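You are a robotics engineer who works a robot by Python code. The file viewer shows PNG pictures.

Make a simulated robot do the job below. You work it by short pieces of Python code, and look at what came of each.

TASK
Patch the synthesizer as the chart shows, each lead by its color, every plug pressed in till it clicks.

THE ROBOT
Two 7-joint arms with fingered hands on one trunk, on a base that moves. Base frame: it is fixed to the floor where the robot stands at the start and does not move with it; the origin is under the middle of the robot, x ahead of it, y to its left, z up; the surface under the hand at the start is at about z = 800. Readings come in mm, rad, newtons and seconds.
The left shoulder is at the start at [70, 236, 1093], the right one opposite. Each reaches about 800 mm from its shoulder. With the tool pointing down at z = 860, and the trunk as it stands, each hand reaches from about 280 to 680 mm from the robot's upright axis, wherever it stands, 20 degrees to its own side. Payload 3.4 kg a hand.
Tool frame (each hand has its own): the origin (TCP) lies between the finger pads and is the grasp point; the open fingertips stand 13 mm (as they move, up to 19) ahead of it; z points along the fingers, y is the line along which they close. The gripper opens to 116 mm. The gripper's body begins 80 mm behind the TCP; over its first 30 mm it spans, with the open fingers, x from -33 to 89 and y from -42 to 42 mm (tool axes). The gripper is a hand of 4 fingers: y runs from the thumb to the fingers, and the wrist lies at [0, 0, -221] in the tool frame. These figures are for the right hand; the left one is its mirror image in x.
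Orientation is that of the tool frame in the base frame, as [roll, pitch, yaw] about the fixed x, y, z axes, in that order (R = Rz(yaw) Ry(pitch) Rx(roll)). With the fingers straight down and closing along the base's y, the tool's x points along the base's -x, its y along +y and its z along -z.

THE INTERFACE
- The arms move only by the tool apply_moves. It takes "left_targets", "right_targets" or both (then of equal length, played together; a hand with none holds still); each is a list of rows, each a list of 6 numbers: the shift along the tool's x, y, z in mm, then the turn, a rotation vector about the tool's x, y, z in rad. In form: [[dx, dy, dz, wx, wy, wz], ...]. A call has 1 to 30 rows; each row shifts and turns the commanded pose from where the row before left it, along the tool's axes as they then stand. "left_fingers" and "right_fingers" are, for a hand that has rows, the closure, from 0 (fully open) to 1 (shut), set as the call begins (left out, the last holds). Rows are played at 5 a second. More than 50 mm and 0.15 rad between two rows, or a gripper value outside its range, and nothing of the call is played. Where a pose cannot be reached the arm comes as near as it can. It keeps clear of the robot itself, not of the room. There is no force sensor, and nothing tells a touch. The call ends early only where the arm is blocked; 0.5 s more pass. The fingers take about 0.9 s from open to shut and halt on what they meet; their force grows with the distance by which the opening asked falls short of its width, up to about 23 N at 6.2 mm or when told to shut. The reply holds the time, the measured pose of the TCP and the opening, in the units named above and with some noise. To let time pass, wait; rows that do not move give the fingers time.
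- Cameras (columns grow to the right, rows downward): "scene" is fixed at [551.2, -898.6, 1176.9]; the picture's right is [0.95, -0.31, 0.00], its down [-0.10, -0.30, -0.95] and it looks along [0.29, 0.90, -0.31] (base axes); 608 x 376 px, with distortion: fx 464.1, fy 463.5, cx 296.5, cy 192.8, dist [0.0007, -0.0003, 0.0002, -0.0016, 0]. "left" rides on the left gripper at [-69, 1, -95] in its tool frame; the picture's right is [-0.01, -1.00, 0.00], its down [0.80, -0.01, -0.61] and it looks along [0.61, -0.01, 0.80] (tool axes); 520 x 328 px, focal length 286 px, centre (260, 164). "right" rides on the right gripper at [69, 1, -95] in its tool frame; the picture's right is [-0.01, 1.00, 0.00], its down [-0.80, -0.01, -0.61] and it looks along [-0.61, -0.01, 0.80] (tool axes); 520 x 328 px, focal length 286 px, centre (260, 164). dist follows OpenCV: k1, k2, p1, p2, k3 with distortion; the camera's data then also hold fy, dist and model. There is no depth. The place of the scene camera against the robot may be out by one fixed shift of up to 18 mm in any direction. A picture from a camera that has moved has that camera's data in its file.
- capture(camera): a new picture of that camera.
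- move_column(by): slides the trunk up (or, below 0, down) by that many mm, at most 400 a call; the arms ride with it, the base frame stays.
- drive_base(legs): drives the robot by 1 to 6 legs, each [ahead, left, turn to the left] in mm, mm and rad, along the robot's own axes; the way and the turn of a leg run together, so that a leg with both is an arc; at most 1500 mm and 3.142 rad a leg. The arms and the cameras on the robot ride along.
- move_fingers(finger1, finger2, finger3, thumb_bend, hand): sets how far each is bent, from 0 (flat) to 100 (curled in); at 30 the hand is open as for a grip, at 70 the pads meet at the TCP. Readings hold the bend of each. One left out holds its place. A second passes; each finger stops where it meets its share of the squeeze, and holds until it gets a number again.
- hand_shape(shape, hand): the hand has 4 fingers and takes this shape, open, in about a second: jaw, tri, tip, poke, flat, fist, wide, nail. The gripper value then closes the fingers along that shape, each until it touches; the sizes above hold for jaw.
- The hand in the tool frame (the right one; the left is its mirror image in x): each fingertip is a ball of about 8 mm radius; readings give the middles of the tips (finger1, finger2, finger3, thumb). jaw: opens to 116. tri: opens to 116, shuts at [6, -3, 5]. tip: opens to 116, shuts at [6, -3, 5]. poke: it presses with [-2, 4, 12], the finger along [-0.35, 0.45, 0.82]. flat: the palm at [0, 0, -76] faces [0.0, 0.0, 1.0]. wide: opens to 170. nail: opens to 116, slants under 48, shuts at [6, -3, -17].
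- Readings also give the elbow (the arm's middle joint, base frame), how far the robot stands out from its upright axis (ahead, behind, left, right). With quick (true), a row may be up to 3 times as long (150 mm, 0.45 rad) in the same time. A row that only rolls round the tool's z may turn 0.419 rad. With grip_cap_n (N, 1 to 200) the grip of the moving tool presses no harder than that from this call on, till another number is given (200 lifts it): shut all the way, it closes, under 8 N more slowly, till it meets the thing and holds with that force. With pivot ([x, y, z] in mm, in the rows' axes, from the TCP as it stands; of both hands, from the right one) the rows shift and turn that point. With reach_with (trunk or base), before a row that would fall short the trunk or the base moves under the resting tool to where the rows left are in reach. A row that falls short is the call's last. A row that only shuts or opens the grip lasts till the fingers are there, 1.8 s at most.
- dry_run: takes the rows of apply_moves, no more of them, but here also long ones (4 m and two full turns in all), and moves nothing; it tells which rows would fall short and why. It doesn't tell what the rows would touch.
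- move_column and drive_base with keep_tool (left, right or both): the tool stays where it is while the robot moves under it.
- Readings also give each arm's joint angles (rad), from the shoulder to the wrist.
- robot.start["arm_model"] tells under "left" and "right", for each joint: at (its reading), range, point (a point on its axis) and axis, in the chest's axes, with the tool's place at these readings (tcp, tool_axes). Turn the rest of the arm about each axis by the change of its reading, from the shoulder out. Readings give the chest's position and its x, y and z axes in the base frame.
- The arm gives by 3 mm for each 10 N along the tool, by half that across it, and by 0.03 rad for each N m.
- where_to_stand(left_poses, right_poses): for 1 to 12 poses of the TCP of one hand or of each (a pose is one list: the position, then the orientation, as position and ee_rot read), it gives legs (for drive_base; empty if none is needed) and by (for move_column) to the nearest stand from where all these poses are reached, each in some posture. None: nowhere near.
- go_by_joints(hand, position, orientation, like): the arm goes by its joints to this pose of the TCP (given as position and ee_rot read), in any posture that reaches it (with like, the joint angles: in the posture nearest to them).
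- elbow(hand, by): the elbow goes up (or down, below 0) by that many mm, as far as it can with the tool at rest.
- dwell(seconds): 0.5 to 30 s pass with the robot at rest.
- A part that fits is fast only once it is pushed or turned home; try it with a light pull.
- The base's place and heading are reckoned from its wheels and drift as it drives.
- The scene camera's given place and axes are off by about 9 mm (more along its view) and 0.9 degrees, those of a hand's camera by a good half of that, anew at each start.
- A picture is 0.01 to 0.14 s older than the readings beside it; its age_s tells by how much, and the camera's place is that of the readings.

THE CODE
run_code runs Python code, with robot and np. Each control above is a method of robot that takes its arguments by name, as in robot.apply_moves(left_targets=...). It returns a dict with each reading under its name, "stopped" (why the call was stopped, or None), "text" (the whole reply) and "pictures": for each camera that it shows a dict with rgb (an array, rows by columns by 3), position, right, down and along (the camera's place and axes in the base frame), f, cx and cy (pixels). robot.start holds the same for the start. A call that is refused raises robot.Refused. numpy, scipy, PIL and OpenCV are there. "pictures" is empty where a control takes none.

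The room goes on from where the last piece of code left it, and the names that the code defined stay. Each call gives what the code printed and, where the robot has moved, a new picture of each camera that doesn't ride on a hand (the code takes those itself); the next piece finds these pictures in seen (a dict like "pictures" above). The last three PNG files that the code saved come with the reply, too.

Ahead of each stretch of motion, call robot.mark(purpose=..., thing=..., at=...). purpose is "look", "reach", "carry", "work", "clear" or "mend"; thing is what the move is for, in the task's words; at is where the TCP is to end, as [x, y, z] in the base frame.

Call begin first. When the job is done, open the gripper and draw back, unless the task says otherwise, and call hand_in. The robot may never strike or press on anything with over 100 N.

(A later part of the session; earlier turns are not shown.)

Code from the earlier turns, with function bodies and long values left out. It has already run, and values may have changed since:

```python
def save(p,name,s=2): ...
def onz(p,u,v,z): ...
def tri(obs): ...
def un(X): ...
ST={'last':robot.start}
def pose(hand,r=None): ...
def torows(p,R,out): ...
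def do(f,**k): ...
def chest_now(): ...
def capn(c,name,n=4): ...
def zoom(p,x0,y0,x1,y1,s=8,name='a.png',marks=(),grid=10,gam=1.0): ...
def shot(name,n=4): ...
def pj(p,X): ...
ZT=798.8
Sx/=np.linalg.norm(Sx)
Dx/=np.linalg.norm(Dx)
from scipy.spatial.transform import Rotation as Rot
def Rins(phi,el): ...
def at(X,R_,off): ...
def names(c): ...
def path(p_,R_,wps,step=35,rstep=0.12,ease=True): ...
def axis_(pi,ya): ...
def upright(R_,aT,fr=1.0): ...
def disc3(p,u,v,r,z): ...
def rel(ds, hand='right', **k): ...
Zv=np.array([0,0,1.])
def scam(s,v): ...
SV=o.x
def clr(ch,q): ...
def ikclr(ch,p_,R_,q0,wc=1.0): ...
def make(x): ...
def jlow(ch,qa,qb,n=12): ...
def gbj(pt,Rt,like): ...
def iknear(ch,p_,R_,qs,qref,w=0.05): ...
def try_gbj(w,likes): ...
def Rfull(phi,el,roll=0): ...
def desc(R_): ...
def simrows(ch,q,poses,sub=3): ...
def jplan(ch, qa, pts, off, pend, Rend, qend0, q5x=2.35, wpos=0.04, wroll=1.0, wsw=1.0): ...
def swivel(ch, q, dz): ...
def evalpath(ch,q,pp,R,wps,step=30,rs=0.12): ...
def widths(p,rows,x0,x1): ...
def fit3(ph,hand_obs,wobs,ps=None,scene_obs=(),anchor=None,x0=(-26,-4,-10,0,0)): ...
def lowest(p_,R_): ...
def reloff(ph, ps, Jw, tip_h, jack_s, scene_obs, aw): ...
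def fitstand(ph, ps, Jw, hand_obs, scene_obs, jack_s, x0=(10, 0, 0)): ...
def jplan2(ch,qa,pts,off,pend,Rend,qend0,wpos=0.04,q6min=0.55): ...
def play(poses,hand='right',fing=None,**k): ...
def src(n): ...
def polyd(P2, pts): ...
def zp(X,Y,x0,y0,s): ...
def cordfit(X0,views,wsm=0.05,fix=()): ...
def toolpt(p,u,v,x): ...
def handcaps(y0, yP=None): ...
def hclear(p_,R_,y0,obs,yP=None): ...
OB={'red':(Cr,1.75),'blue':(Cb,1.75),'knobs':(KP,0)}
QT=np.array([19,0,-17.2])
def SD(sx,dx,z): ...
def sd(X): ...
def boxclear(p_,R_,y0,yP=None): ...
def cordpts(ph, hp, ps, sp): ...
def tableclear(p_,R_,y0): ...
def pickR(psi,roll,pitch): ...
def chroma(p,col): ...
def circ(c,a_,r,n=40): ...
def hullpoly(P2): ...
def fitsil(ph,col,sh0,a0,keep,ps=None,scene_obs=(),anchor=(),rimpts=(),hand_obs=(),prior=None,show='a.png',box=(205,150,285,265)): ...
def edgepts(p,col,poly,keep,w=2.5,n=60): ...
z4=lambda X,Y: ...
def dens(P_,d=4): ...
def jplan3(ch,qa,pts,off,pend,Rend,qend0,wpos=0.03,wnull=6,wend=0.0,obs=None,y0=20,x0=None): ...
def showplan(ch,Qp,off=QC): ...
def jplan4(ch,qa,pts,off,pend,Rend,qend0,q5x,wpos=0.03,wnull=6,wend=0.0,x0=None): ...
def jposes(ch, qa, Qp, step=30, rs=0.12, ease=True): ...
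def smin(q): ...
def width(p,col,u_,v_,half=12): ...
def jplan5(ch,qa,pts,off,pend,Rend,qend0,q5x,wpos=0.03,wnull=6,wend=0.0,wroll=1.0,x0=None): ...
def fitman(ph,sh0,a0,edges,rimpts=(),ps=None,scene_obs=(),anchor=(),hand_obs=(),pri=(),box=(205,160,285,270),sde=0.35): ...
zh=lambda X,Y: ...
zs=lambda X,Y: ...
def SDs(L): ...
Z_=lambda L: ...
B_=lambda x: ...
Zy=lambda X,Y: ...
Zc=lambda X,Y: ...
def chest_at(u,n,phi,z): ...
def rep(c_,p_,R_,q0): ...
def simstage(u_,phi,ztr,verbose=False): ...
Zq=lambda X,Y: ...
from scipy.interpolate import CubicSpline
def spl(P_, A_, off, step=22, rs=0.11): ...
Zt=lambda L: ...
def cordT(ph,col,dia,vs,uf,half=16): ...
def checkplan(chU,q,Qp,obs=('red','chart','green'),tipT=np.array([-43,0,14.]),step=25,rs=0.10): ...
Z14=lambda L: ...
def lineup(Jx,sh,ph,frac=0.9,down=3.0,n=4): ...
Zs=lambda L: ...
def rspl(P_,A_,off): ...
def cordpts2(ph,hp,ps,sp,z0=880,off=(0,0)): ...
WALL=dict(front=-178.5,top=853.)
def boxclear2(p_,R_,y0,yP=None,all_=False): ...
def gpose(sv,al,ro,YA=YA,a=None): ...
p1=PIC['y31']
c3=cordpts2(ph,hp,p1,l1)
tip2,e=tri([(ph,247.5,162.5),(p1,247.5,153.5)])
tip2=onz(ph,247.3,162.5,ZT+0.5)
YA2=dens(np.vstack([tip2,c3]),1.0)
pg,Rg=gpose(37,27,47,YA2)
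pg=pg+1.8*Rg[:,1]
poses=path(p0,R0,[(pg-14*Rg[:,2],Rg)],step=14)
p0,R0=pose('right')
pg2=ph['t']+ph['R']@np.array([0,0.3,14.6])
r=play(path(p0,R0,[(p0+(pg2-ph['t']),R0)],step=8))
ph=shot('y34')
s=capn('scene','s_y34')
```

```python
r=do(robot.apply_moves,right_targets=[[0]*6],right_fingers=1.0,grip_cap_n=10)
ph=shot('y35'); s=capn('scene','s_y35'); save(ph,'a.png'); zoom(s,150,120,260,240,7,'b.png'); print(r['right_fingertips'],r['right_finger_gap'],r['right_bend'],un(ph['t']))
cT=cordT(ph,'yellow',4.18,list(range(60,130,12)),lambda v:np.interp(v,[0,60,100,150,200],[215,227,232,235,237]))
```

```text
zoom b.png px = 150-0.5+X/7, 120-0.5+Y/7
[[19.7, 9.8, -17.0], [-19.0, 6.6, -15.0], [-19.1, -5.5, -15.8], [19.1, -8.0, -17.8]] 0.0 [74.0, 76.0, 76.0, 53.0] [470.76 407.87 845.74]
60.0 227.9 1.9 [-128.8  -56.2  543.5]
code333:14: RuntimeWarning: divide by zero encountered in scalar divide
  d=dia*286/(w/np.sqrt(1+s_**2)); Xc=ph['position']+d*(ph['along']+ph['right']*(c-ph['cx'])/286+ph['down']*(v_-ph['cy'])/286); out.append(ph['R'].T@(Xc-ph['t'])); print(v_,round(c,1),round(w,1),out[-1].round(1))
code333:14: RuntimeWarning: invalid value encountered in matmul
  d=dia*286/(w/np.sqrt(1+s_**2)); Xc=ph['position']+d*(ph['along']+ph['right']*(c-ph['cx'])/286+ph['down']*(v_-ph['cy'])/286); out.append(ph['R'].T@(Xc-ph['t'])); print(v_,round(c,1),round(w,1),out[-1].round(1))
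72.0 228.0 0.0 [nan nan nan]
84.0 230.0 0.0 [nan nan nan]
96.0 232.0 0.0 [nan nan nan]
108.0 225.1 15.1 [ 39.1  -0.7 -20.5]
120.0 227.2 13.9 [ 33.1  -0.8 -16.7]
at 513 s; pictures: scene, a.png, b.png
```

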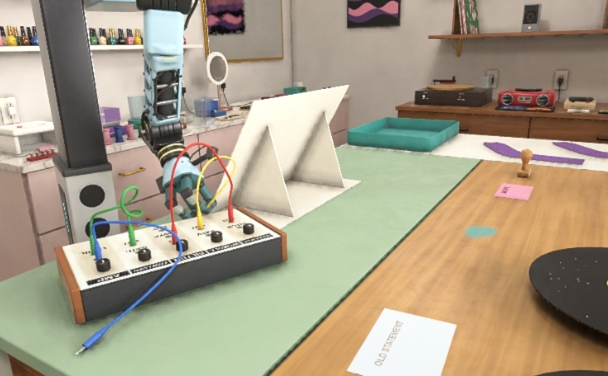

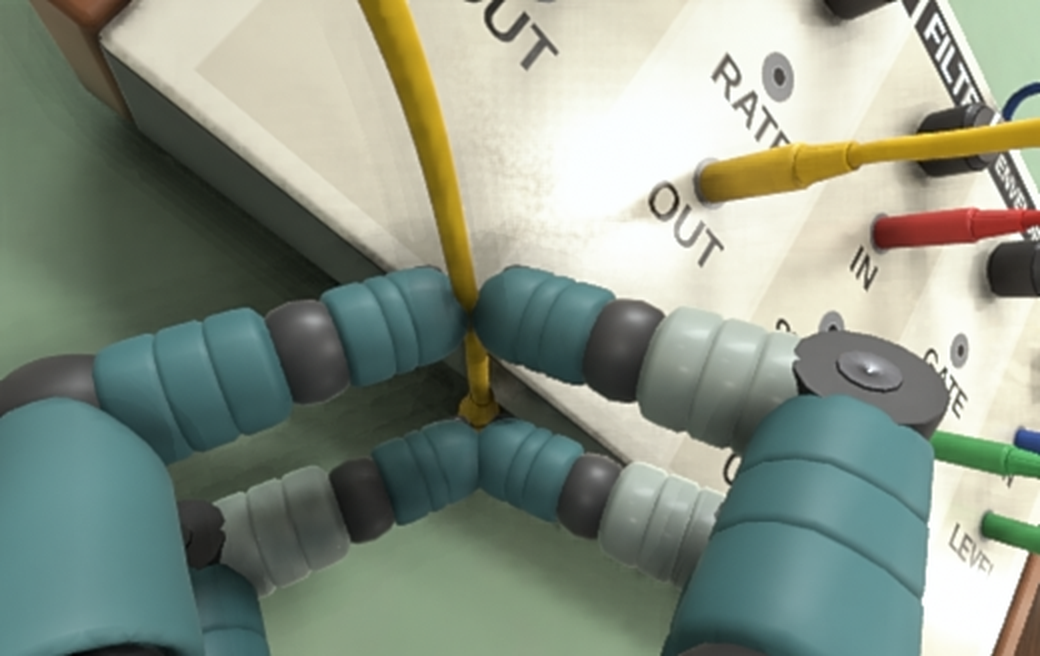

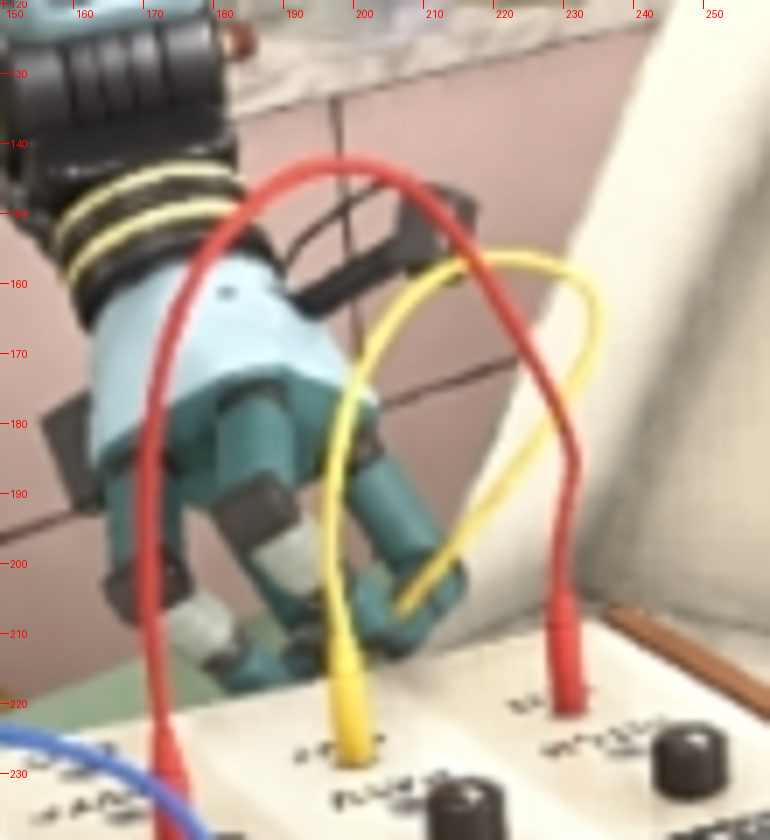

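```python
from scipy.spatial.transform import Slerp
def qspl(P_,R0_,R1_,fr,off,n=60):
    P_=np.array(P_); t=np.r_[0,np.cumsum(np.linalg.norm(np.diff(P_,axis=0),axis=1))]
    cp=CubicSpline(t,P_,bc_type='natural'); from scipy.interpolate import PchipInterpolator as PC; cf=PC(t,fr); sl=Slerp([0,1],Rot.from_matrix([R0_,R1_]))
    return [at(cp(x),sl(np.clip(cf(x),0,1)).as_matrix(),off) for x in np.linspace(0,t[-1],n)[1:]]
p0,R0=pose('right'); q=np.array(ST['last']['right_joint angles']); ch=chest_now()
JS=SD(-169.3,-108.8,853)
Re=Rins(-19,28)
Qp=[p0+R0@QT,SD(-88,-192,908),SD(-120,-198,952),SD(-152,-165,976),SD(-169,-120,972)]
wps=qspl(Qp,R0,Re,[0,0.35,0.75,0.97,1],QT)
poses=path(p0,R0,wps,step=16,rstep=0.08)
tipT=np.array([-56.6,0,24.3])
Qs,e=simrows(ch,q,poses); print(len(poses),e)
for (p_,R_),qq in zip(poses,Qs): print(sd(p_+R_@QT),'tip',sd(p_+R_@tipT),qq.round(2),{k:(float(v[0]),v[1]) for k,v in hclear(p_,R_,10,{k:OB[k] for k in ('red','chart','green')}).items() if v[0]<50},boxclear2(p_,R_,10,6))
print(robot.dry_run(right_targets=torows(p0,R0,poses))['text'])
```

```text
15 0.00018780079774555916
[ -74.6 -178.5  873.2] tip [-125.4 -187.7  804.1] [-0.53  1.01 -1.07  1.74  2.84  1.4   0.72] {'chart': (39.9, 'cam')} (8.3, 'P+d')
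[ -78.3 -183.   884.5] tip [-124.3 -192.4  812.1] [-0.55  1.   -1.06  1.77  2.81  1.46  0.79] {'chart': (42.1, 'Q-p')} (15.5, 'P+n')
[ -82.5 -187.4  895.8] tip [-123.5 -196.7  820.5] [-0.58  0.99 -1.06  1.8   2.78  1.52  0.87] {'chart': (41.5, 'Q-p')} (23.5, 'P+n')
[ -87.6 -191.7  907.1] tip [-123.5 -200.5  829.2] [-0.6   0.98 -1.05  1.82  2.74  1.58  0.94] {'chart': (43.1, 'Q-p')} (32.8, 'P+n')
[ -93.6 -195.5  918.1] tip [-124.3 -203.7  837.9] [-0.63  0.97 -1.05  1.84  2.71  1.64  1.01] {'chart': (47.6, 'Q-p')} (42.2, 'P+n')
[-100.5 -198.4  928.5] tip [-125.8 -205.5  846.3] [-0.65  0.95 -1.04  1.85  2.68  1.7   1.08] {} (50.8, 'P+n')
[-108.3 -199.9  938.8] tip [-128.3 -205.7  855.1] [-0.68  0.94 -1.03  1.87  2.66  1.75  1.15] {} (58.8, 'P-n')
[-118.1 -198.7  950. ] tip [-132.6 -203.   865.1] [-0.71  0.94 -1.03  1.88  2.63  1.79  1.23] {} (66.6, 'P-n')
[-129.1 -192.7  960.8] tip [-138.6 -195.4  875.1] [-0.75  0.95 -1.01  1.89  2.62  1.82  1.32] {} (73.1, 'P-n')
[-139.3 -183.1  969. ] tip [-144.5 -184.2  882.9] [-0.78  0.97 -1.    1.89  2.61  1.83  1.4 ] {} (77.8, 'P-d')
[-148.3 -171.1  974.5] tip [-150.5 -170.9  888.3] [-0.81  0.99 -0.99  1.89  2.62  1.83  1.47] {} (80.3, 'P-d')
[-155.9 -157.3  976.8] tip [-156.9 -156.6  890.6] [-0.84  1.02 -0.98  1.87  2.63  1.81  1.52] {} (81.7, 'P-d')
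[-161.9 -142.5  976.1] tip [-162.2 -141.5  889.9] [-0.85  1.04 -0.97  1.85  2.64  1.77  1.56] {'red': (48.0, 'Q-n')} (81.0, 'P+d')
[-166.8 -127.5  973.6] tip [-166.7 -126.4  887.3] [-0.86  1.06 -0.96  1.82  2.65  1.73  1.59] {'red': (34.4, 'Q-n')} (78.4, 'P+d')
[-169. -120.  972.] tip [-168.9 -118.9  885.8] [-0.87  1.07 -0.96  1.8   2.66  1.71  1.6 ] {'red': (27.9, 'Q-n'), 'green': (46.2, 'P+d')} (76.9, 'P+d')
every row is in reach
right fingertips at the last pose, as now bent (base frame): [[547.0, -97.0, 971.0], [544.0, -80.0, 937.0], [555.0, -75.0, 937.0], [562.0, -91.0, 971.0]]
at 513 s; pictures: scene
```

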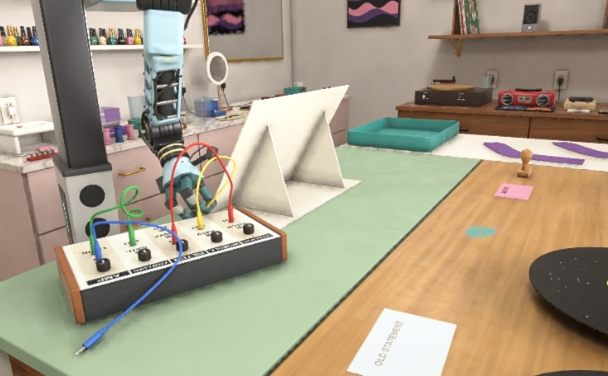

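```python
robot.mark(purpose='carry',thing='yellow lead to FILTER SWEEP',at=[float(x) for x in poses[-1][0]])
r=play(poses)
ph=shot('y36'); s=capn('scene','s_y36'); save(ph,'a.png'); zoom(s,130,100,260,250,6,'b.png'); print(r['right_fingertips'],un(ph['t']))
```

```text
t 516.4 None [370.8 428.6 946.6] [370.4 428.  947.1] [-0.97, 1.018, -0.826, 1.791, 2.59, 1.684, 1.555]
zoom b.png px = 130-0.5+X/6, 100-0.5+Y/6
[[19.0, 8.4, -17.1], [-18.8, 5.2, -16.8], [-19.1, -5.1, -16.9], [18.3, -7.3, -17.3]] [370.71 427.77 946.12]
at 517 s; pictures: scene, a.png, b.png
```

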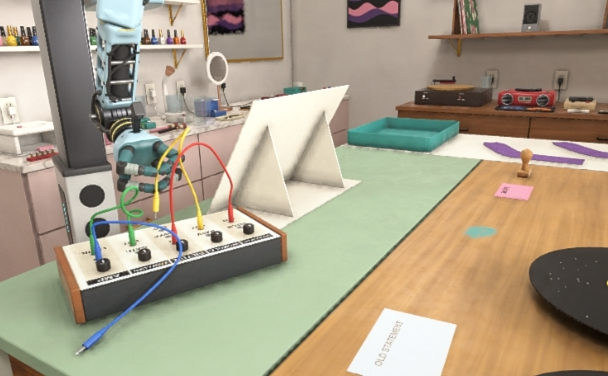

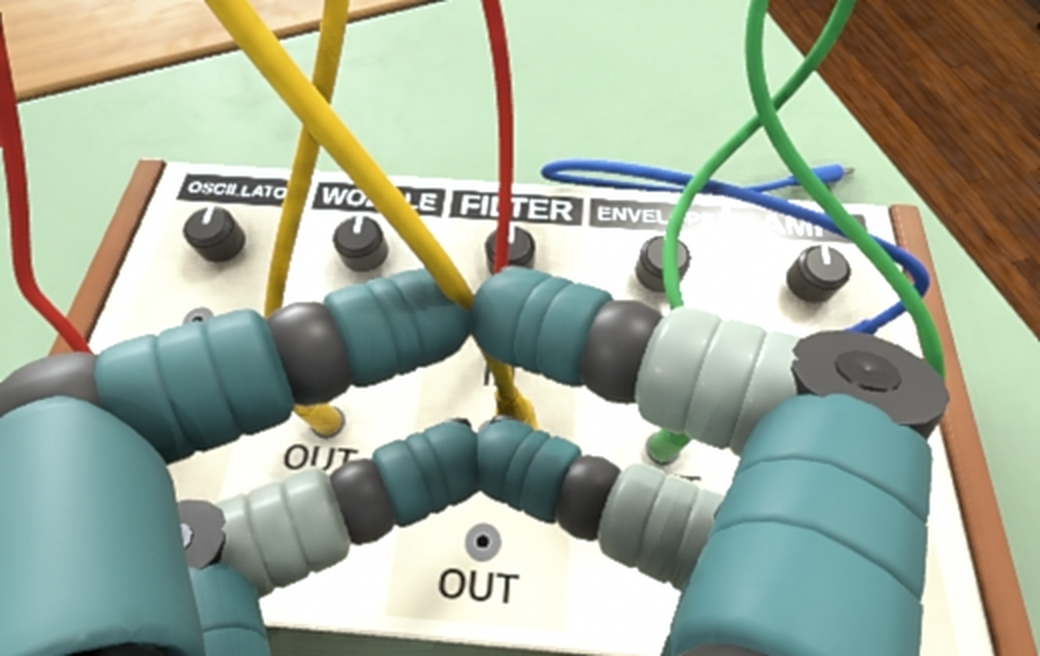

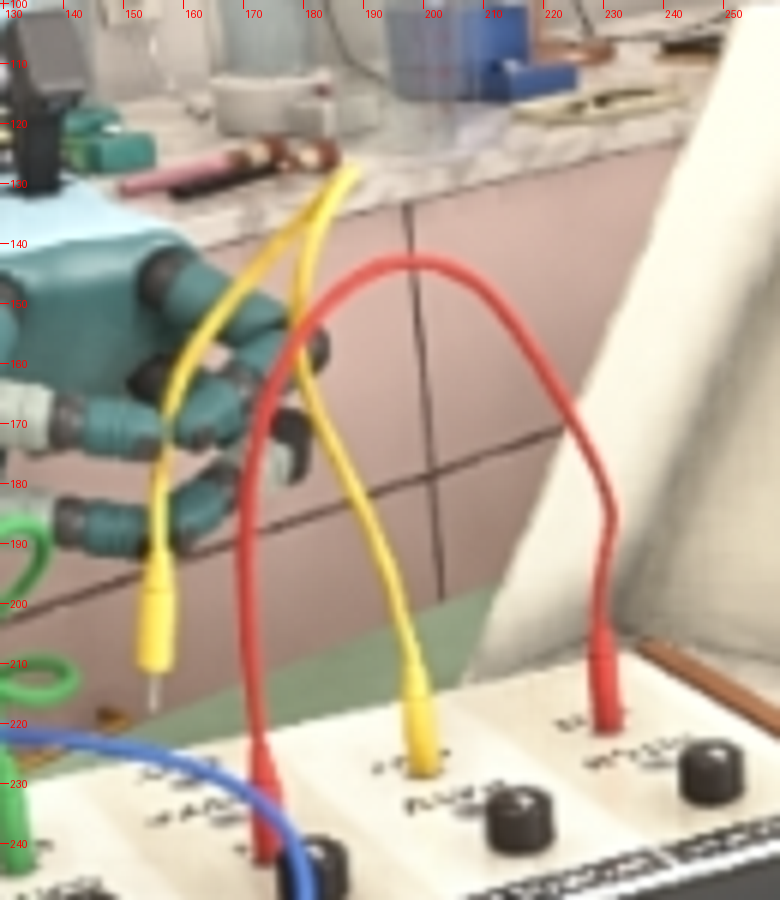

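```python
r=do(robot.move_fingers,finger2=58,finger3=58,hand='right')
ph=shot('y37'); s=capn('scene','s_y37'); save(ph,'a.png'); zoom(ph,215,165,300,285,8,'b.png',gam=0.8); zoom(s,140,175,185,245,12,'c.png',gam=1.2); print(r['right_fingertips'],un(ph['t']))
```

```text
zoom b.png px = 215-0.5+X/8, 165-0.5+Y/8
zoom c.png px = 140-0.5+X/12, 175-0.5+Y/12
[[19.0, 8.4, -17.1], [-19.9, 10.6, -7.5], [-18.2, -10.5, -9.0], [18.3, -7.3, -17.3]] [370.62 427.83 946.18]
at 520 s; pictures: scene, a.png, b.png, c.png
```

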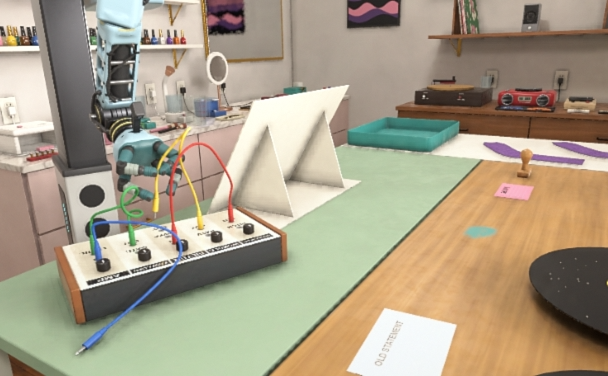

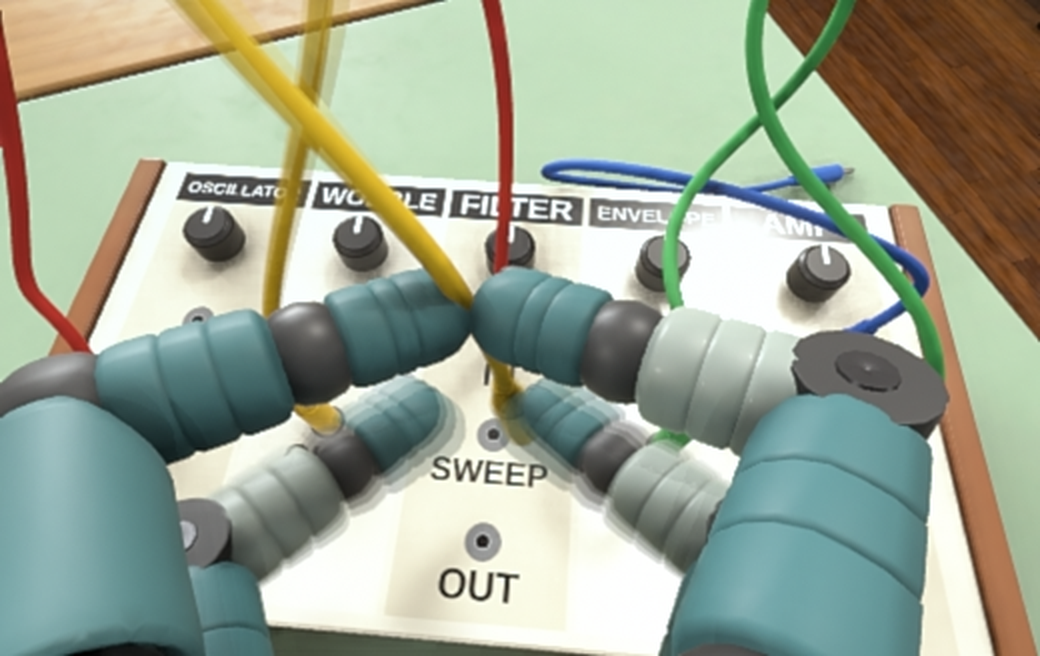

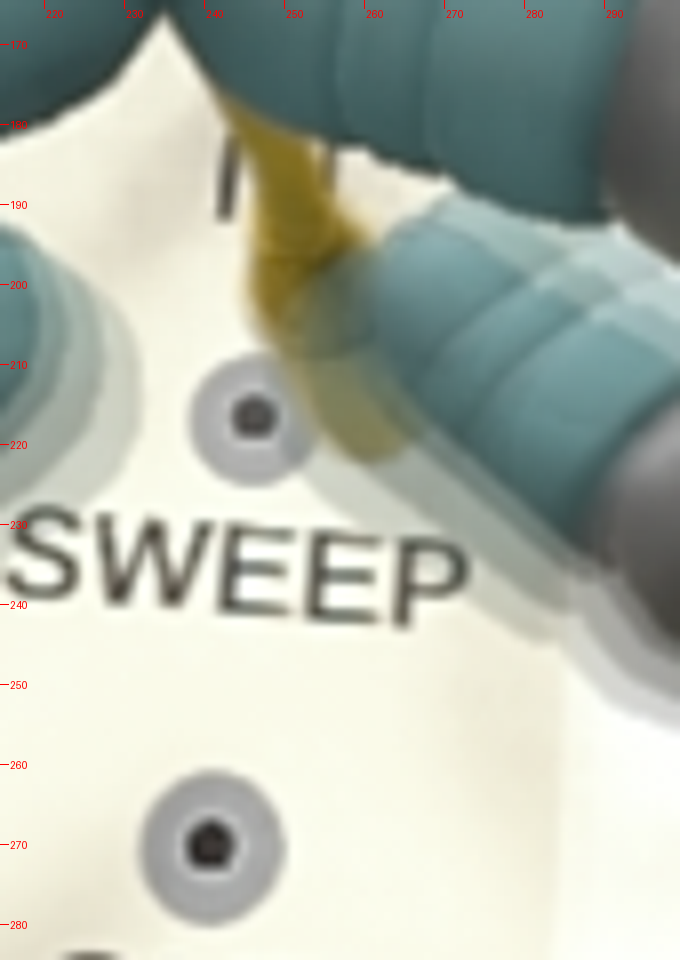

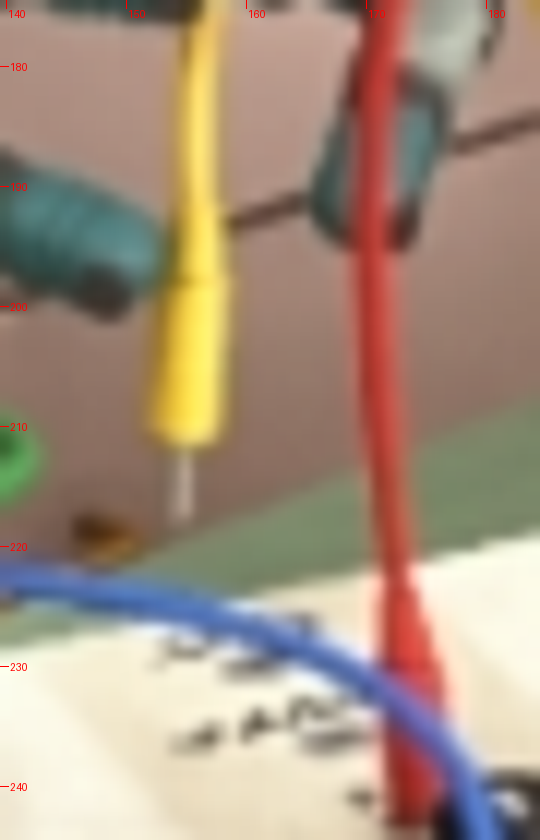

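```python
ph=shot('y38'); s=capn('scene','s_y38'); save(ph,'a.png'); zoom(ph,225,165,290,240,12,'b.png',gam=0.8); zoom(s,140,175,185,245,12,'c.png',gam=1.2)
```

```text
zoom b.png px = 225-0.5+X/12, 165-0.5+Y/12
zoom c.png px = 140-0.5+X/12, 175-0.5+Y/12
at 520 s; pictures: a.png, b.png, c.png
```

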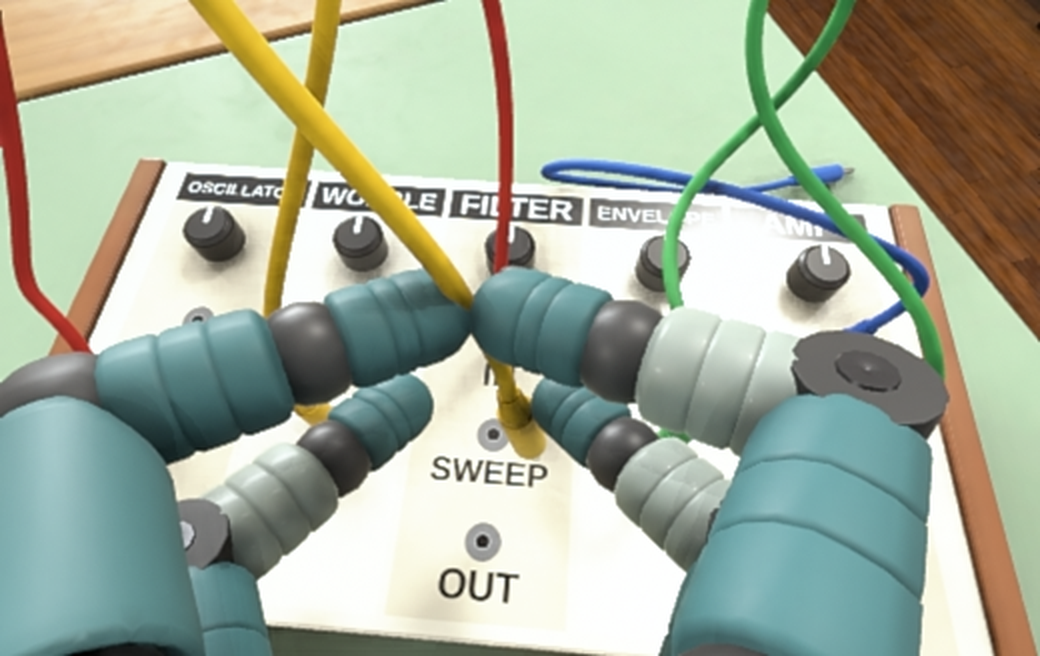

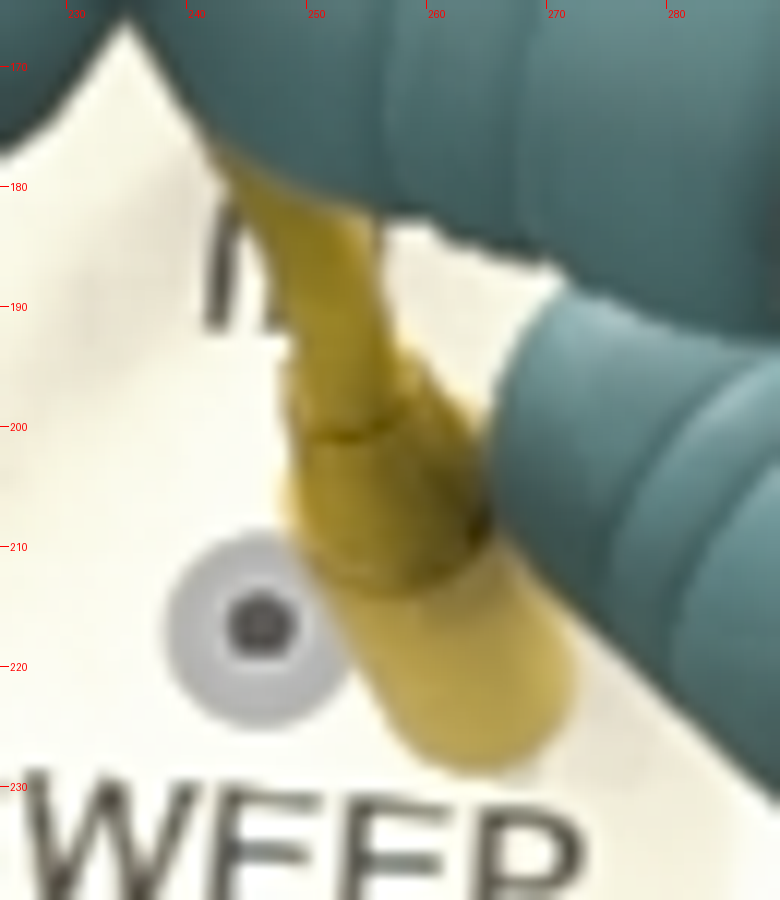

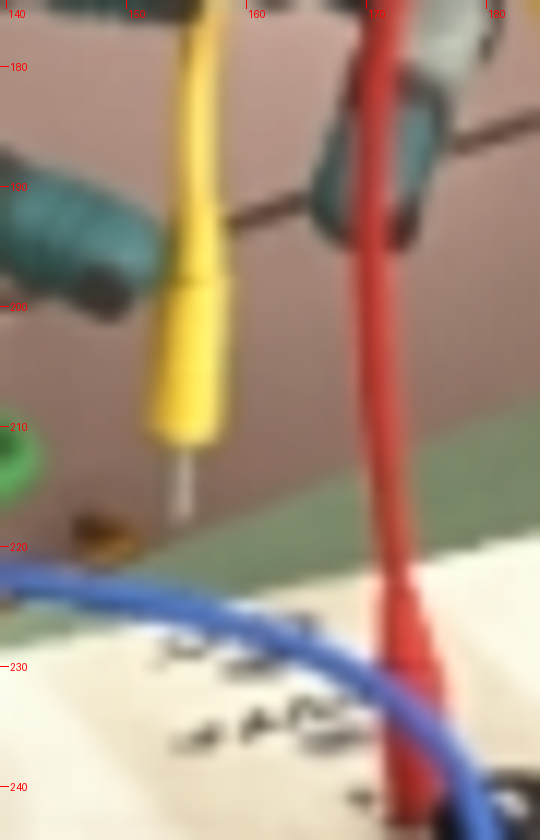

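```python
ps=scam(s,SV)
zz=lambda X,Y:zp(X,Y,225,165,12); zs=lambda X,Y:zp(X,Y,140,175,12)
for z_ in (851,853,855):
    J1=disc3(ph,246,217,8,z_); J2=disc3(ph,241,270,9,z_); print(z_,sd(J1[0]),round(J1[1],2),sd(J2[0]),round(J2[1],2),np.linalg.norm(J1[0]-J2[0]).round(1))
JS=disc3(ph,246,217,8,853)[0]; JF=disc3(ph,241,270,9,853)[0]
edges=[zz(*x) for x in [(281,505),(300,555),(330,615),(360,680),(395,740),(430,768),(480,778),(530,762),(565,722),(577,680),(562,632)]]
rim=[zz(*x) for x in [(312,565),(345,590),(385,598),(430,590),(470,560),(490,525)]]
sh,aT=fitman(ph,[-24,8,3],axis_(0.45,0.15),edges,rim,ps,[(0,np.array(zs(192,281)),0.4),(24,np.array(zs(186,442)),0.3),(38,np.array(zs(182,520)),0.5)],[(JS,np.array(zs(335,741)),0.3),(JF,np.array(zs(258,668)),0.3)])
print('tip',sd(B_(sh+38*aT)),'JS',sd(JS))
```

```text
851 [-167.1 -110.6  851. ] 12.19 [-167.4 -147.4  851. ] 12.3 36.9
853 [-167.2 -111.1  853. ] 12.07 [-167.5 -147.6  853. ] 12.18 36.5
855 [-167.4 -111.5  855. ] 11.95 [-167.6 -147.7  855. ] 12.06 36.1
res [ 0.2  0.3  0.3 -0.1  0.5  0.4 -0.1 -0.5 -0.3 -0.4  0.9  0.1 -0.4 -0.4 -0.4  0.3  1.1  0.2 -0.1 -1.  -0.6 -1.   1.8  0.7  0.7  0.7 -1.1]
sh [-25.    7.8   3.7] pitch 21.7+-0.4 yaw 8.4 off [ 2.8 -0.5] tip [-60.   13.4  17.6] z at P 1.3 at Q -13.8 world axis (Sx,Dx) [-8.8 -5. ]
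tip [-182.7 -124.8  884.8] JS [-167.2 -111.1  853. ]
at 520 s; pictures: none, as the robot has not moved
```

```python
p0,R0=pose('right'); q=np.array(ST['last']['right_joint angles']); ch=chest_now()
R1=upright(ph['R'],aT,1.0)@ph['R'].T@R0
tipT=sh+38*aT
tg=at(JS+8*Zv+(p0-ph['t']),R1,tipT)
mid=at(B_(tipT)*0.35+(JS+8*Zv)*0.65+6*Zv,Slerp([0,1],Rot.from_matrix([R0,R1]))(0.7).as_matrix(),tipT)
poses=path(p0,R0,[mid,tg],step=9,rstep=0.05); print(len(poses),desc(R1))
Qs,e=simrows(ch,q,poses); print(e,Qs[-1].round(2),boxclear2(*tg,10,24,True),hclear(*tg,10,{k:OB[k] for k in ('red','green','knobs')},24))
robot.mark(purpose='carry',thing='yellow lead to FILTER SWEEP',at=[float(x) for x in tg[0]])
r=play(poses)
ph=shot('y39'); s=capn('scene','s_y39'); save(ph,'a.png'); zoom(ph,225,165,290,240,12,'b.png',gam=0.8); zoom(s,145,180,190,250,12,'c.png',gam=1.2); print(r['right_fingertips'])
```

```text
6 [-15.4   21.46   9.05]
0.00013026540310408197 [-0.88  0.88 -0.83  1.58  2.48  1.69  1.66] [(48.0, 'P+p'), (48.8, 'P+d'), (49.5, 'P+m')] {'red': (np.float64(20.7), 'Q-n'), 'green': (np.float64(23.0), 'P+m'), 'knobs': (np.float64(79.6), 'P+n')}
t 521.9 None [371.6 438.7 923.4] [372.6 438.6 925. ] [-0.888, 0.867, -0.827, 1.571, 2.466, 1.686, 1.66]
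zoom b.png px = 225-0.5+X/12, 165-0.5+Y/12
zoom c.png px = 145-0.5+X/12, 180-0.5+Y/12
[[19.0, 8.4, -17.1], [-19.7, 27.0, 4.0], [-18.5, -25.7, 4.3], [18.3, -7.3, -17.3]]
at 523 s; pictures: scene, a.png, b.png, c.png
```

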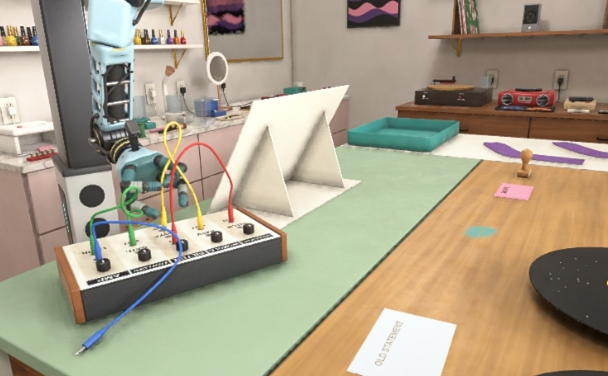

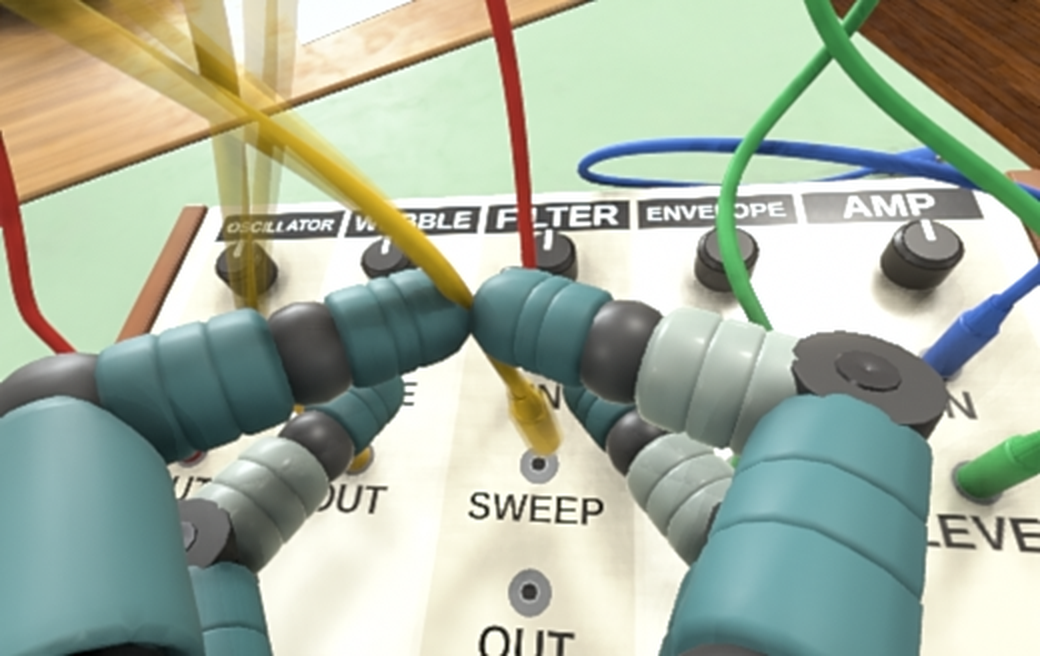

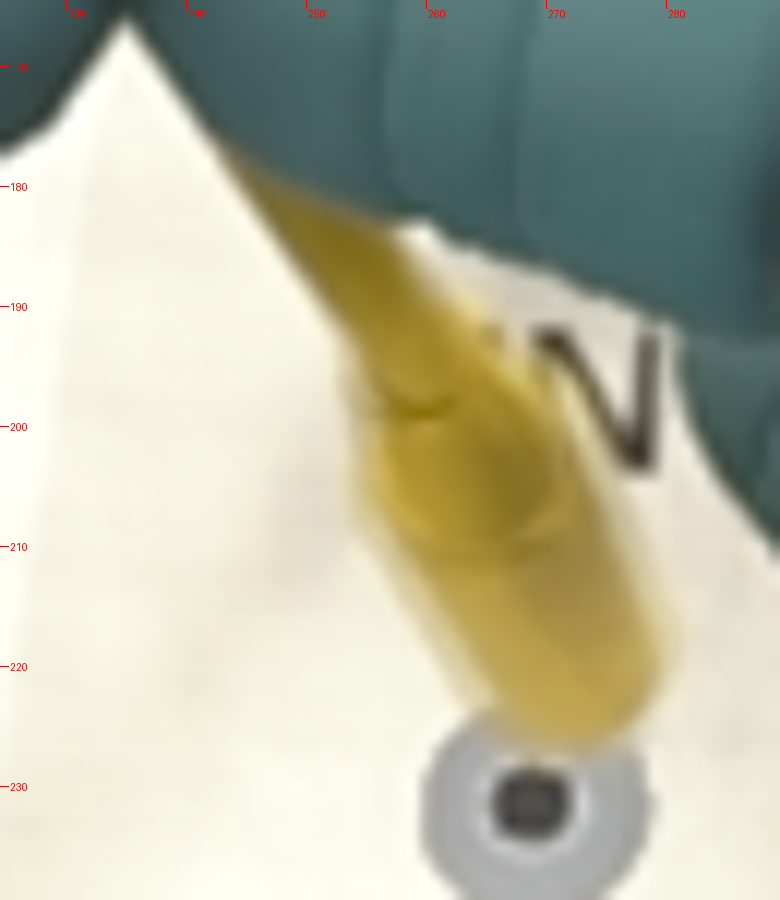

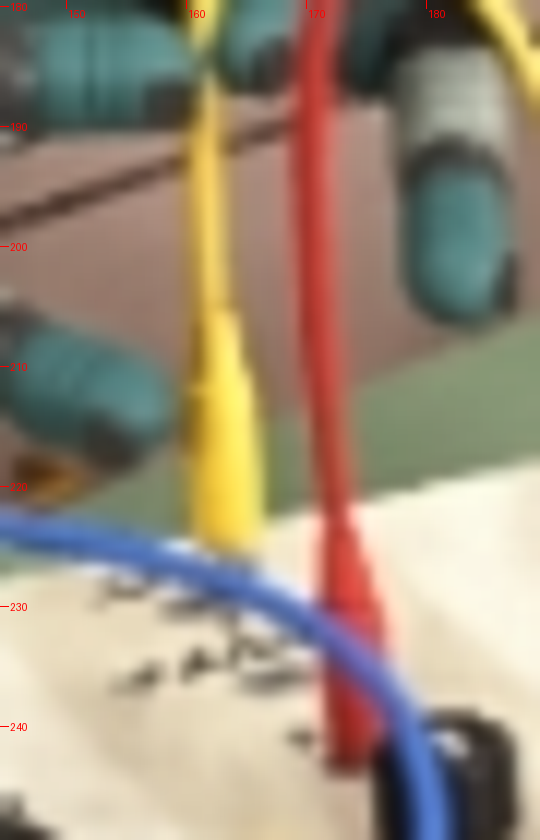

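```python
ph=shot('y40'); s=capn('scene','s_y40'); save(ph,'a.png'); zoom(ph,235,175,300,250,12,'b.png',gam=0.8); zoom(s,145,180,190,250,12,'c.png',gam=1.2)
```

```text
zoom b.png px = 235-0.5+X/12, 175-0.5+Y/12
zoom c.png px = 145-0.5+X/12, 180-0.5+Y/12
at 523 s; pictures: a.png, b.png, c.png
```

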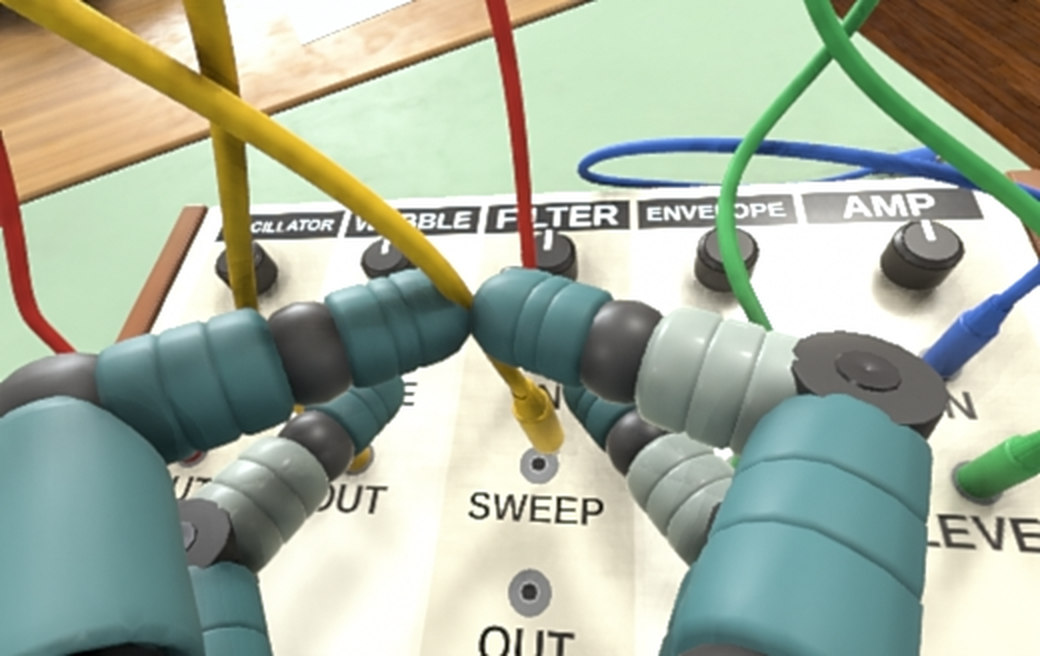

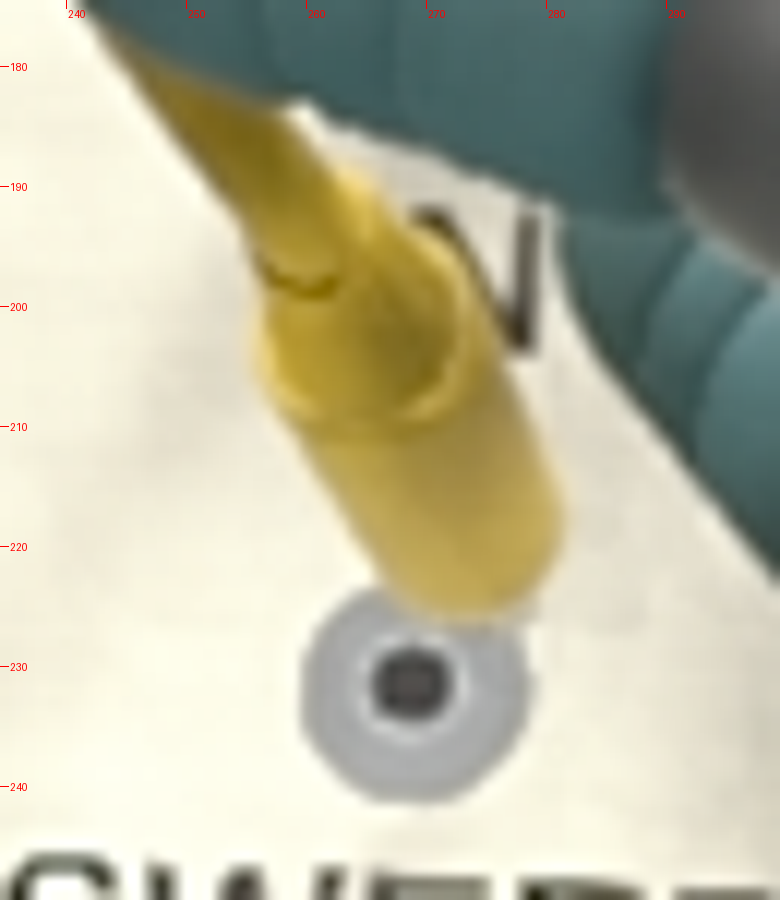

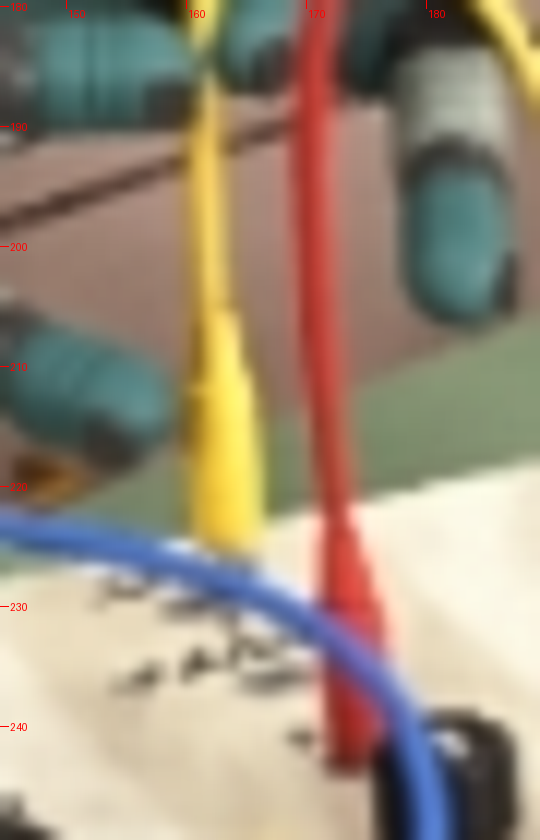

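```python
ps=scam(s,SV)
zz=lambda X,Y:zp(X,Y,235,175,12); zs=lambda X,Y:zp(X,Y,145,180,12)
for z_ in (851,853,855):
    J1=disc3(ph,269,232,9,z_); J2=disc3(ph,264.5,296,11,z_); print(z_,sd(J1[0]),round(J1[1],2),J1[2:],sd(J2[0]),round(J2[1],2),np.linalg.norm(J1[0]-J2[0]).round(1))
JS=disc3(ph,269,232,9,853)[0]; JF=disc3(ph,264.5,296,11,853)[0]; print(pj(ph,JS),zz(412,683))
edges=[zz(*x) for x in [(254,350),(272,410),(310,470),(350,535),(385,585),(420,615),(470,626),(520,606),(555,565),(568,515),(548,460),(520,395),(485,310),(460,255)]]
rim=[zz(*x) for x in [(275,405),(310,432),(365,442),(420,425),(455,390),(472,335)]]
sh,aT=fitman(ph,[-24,8,3],axis_(0.45,0.15),edges,rim,ps,[(0,np.array(zs(222,388)),0.4),(24,np.array(zs(228,552)),0.4)],[(JS,np.array([167.3,236.1]),0.3),(JF,np.array([160.9,230.1]),0.4)])
print('tip',sd(B_(sh+38*aT)),'JS',sd(JS),'tip px',pj(ph,B_(sh+38*aT)),zz(515,612))
sh_b,aT_b=fitman(ph,[-24,8,3],axis_(0.45,0.15),edges,rim)
print('tip',sd(B_(sh_b+38*aT_b)))
```

```text
851 [-168.  -109.9  851. ] 12.4 (38, np.float64(0.08021144435185011)) [-168.3 -146.9  851. ] 12.47 37.0
853 [-168.3 -110.5  853. ] 12.26 (38, np.float64(0.07930328236991444)) [-168.5 -147.   853. ] 12.32 36.6
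855 [-168.6 -111.1  855. ] 12.12 (38, np.float64(0.07839513015182432)) [-168.8 -147.2  855. ] 12.18 36.1
[269.13 231.87] [268.8333333333333, 231.41666666666666]
res [ 0.6 -0.9 -0.5 -0.4  0.4  0.1 -0.4  0.2  0.3 -0.4  0.1  0.  -0.4 -1.3 -0.  -0.2 -0.3 -0.3  0.1  0.9 -0.7  0.3 -0.2 -0.3  0.5  0.8  0.3 -1. ]
sh [-24.2  11.5   4.8] pitch 21.8+-0.5 yaw 12.1 off [ 3.1 -0.9] tip [-58.7  19.5  18.6] z at P 2.7 at Q -12.5 world axis (Sx,Dx) [-3.7  0.3]
tip [-174.1 -109.   861. ] JS [-168.3 -110.5  853. ] tip px [277.3  226.01] [277.4166666666667, 225.5]
res [ 0.9 -0.7 -0.3 -0.2  0.6  0.2 -0.5  0.1  0.3 -0.3  0.3  0.3 -0.1 -0.9  0.1 -0.1 -0.3 -0.3  0.2  1.1  0.   0. ]
sh [-23.1  11.4   3.8] pitch 22.0+-0.5 yaw 12.0 off [0. 0.] tip [-57.6  19.3  17.7] z at P 2.1 at Q -13.3 world axis (Sx,Dx) [-3.5  0.6]
tip [-174.2 -109.3  862.3]
at 523 s; pictures: none, as the robot has not moved
```

```python
d=(JS+3.5*Zv)-B_(sh+38*aT); print(d@Sx,d@Dx,d[2])
r=rel([d*0.25,d*0.5,d*0.25,np.zeros(3)])
ph=shot('y41'); s=capn('scene','s_y41'); ph=shot('y41'); save(ph,'a.png'); zoom(ph,235,175,300,250,12,'b.png',gam=0.8); zoom(s,145,180,190,250,12,'c.png',gam=1.2)
```

```text
5.799308611564175 -1.4933748527568123 -4.456110667764165
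t 524.3 None un [378.3 438.5 919.8] tips [[19.0, 8.4, -17.1], [-19.7, 27.0, 4.0], [-18.5, -25.7, 4.3], [18.3, -7.3, -17.3]]
zoom b.png px = 235-0.5+X/12, 175-0.5+Y/12
zoom c.png px = 145-0.5+X/12, 180-0.5+Y/12
at 525 s; pictures: scene, a.png, b.png, c.png
```

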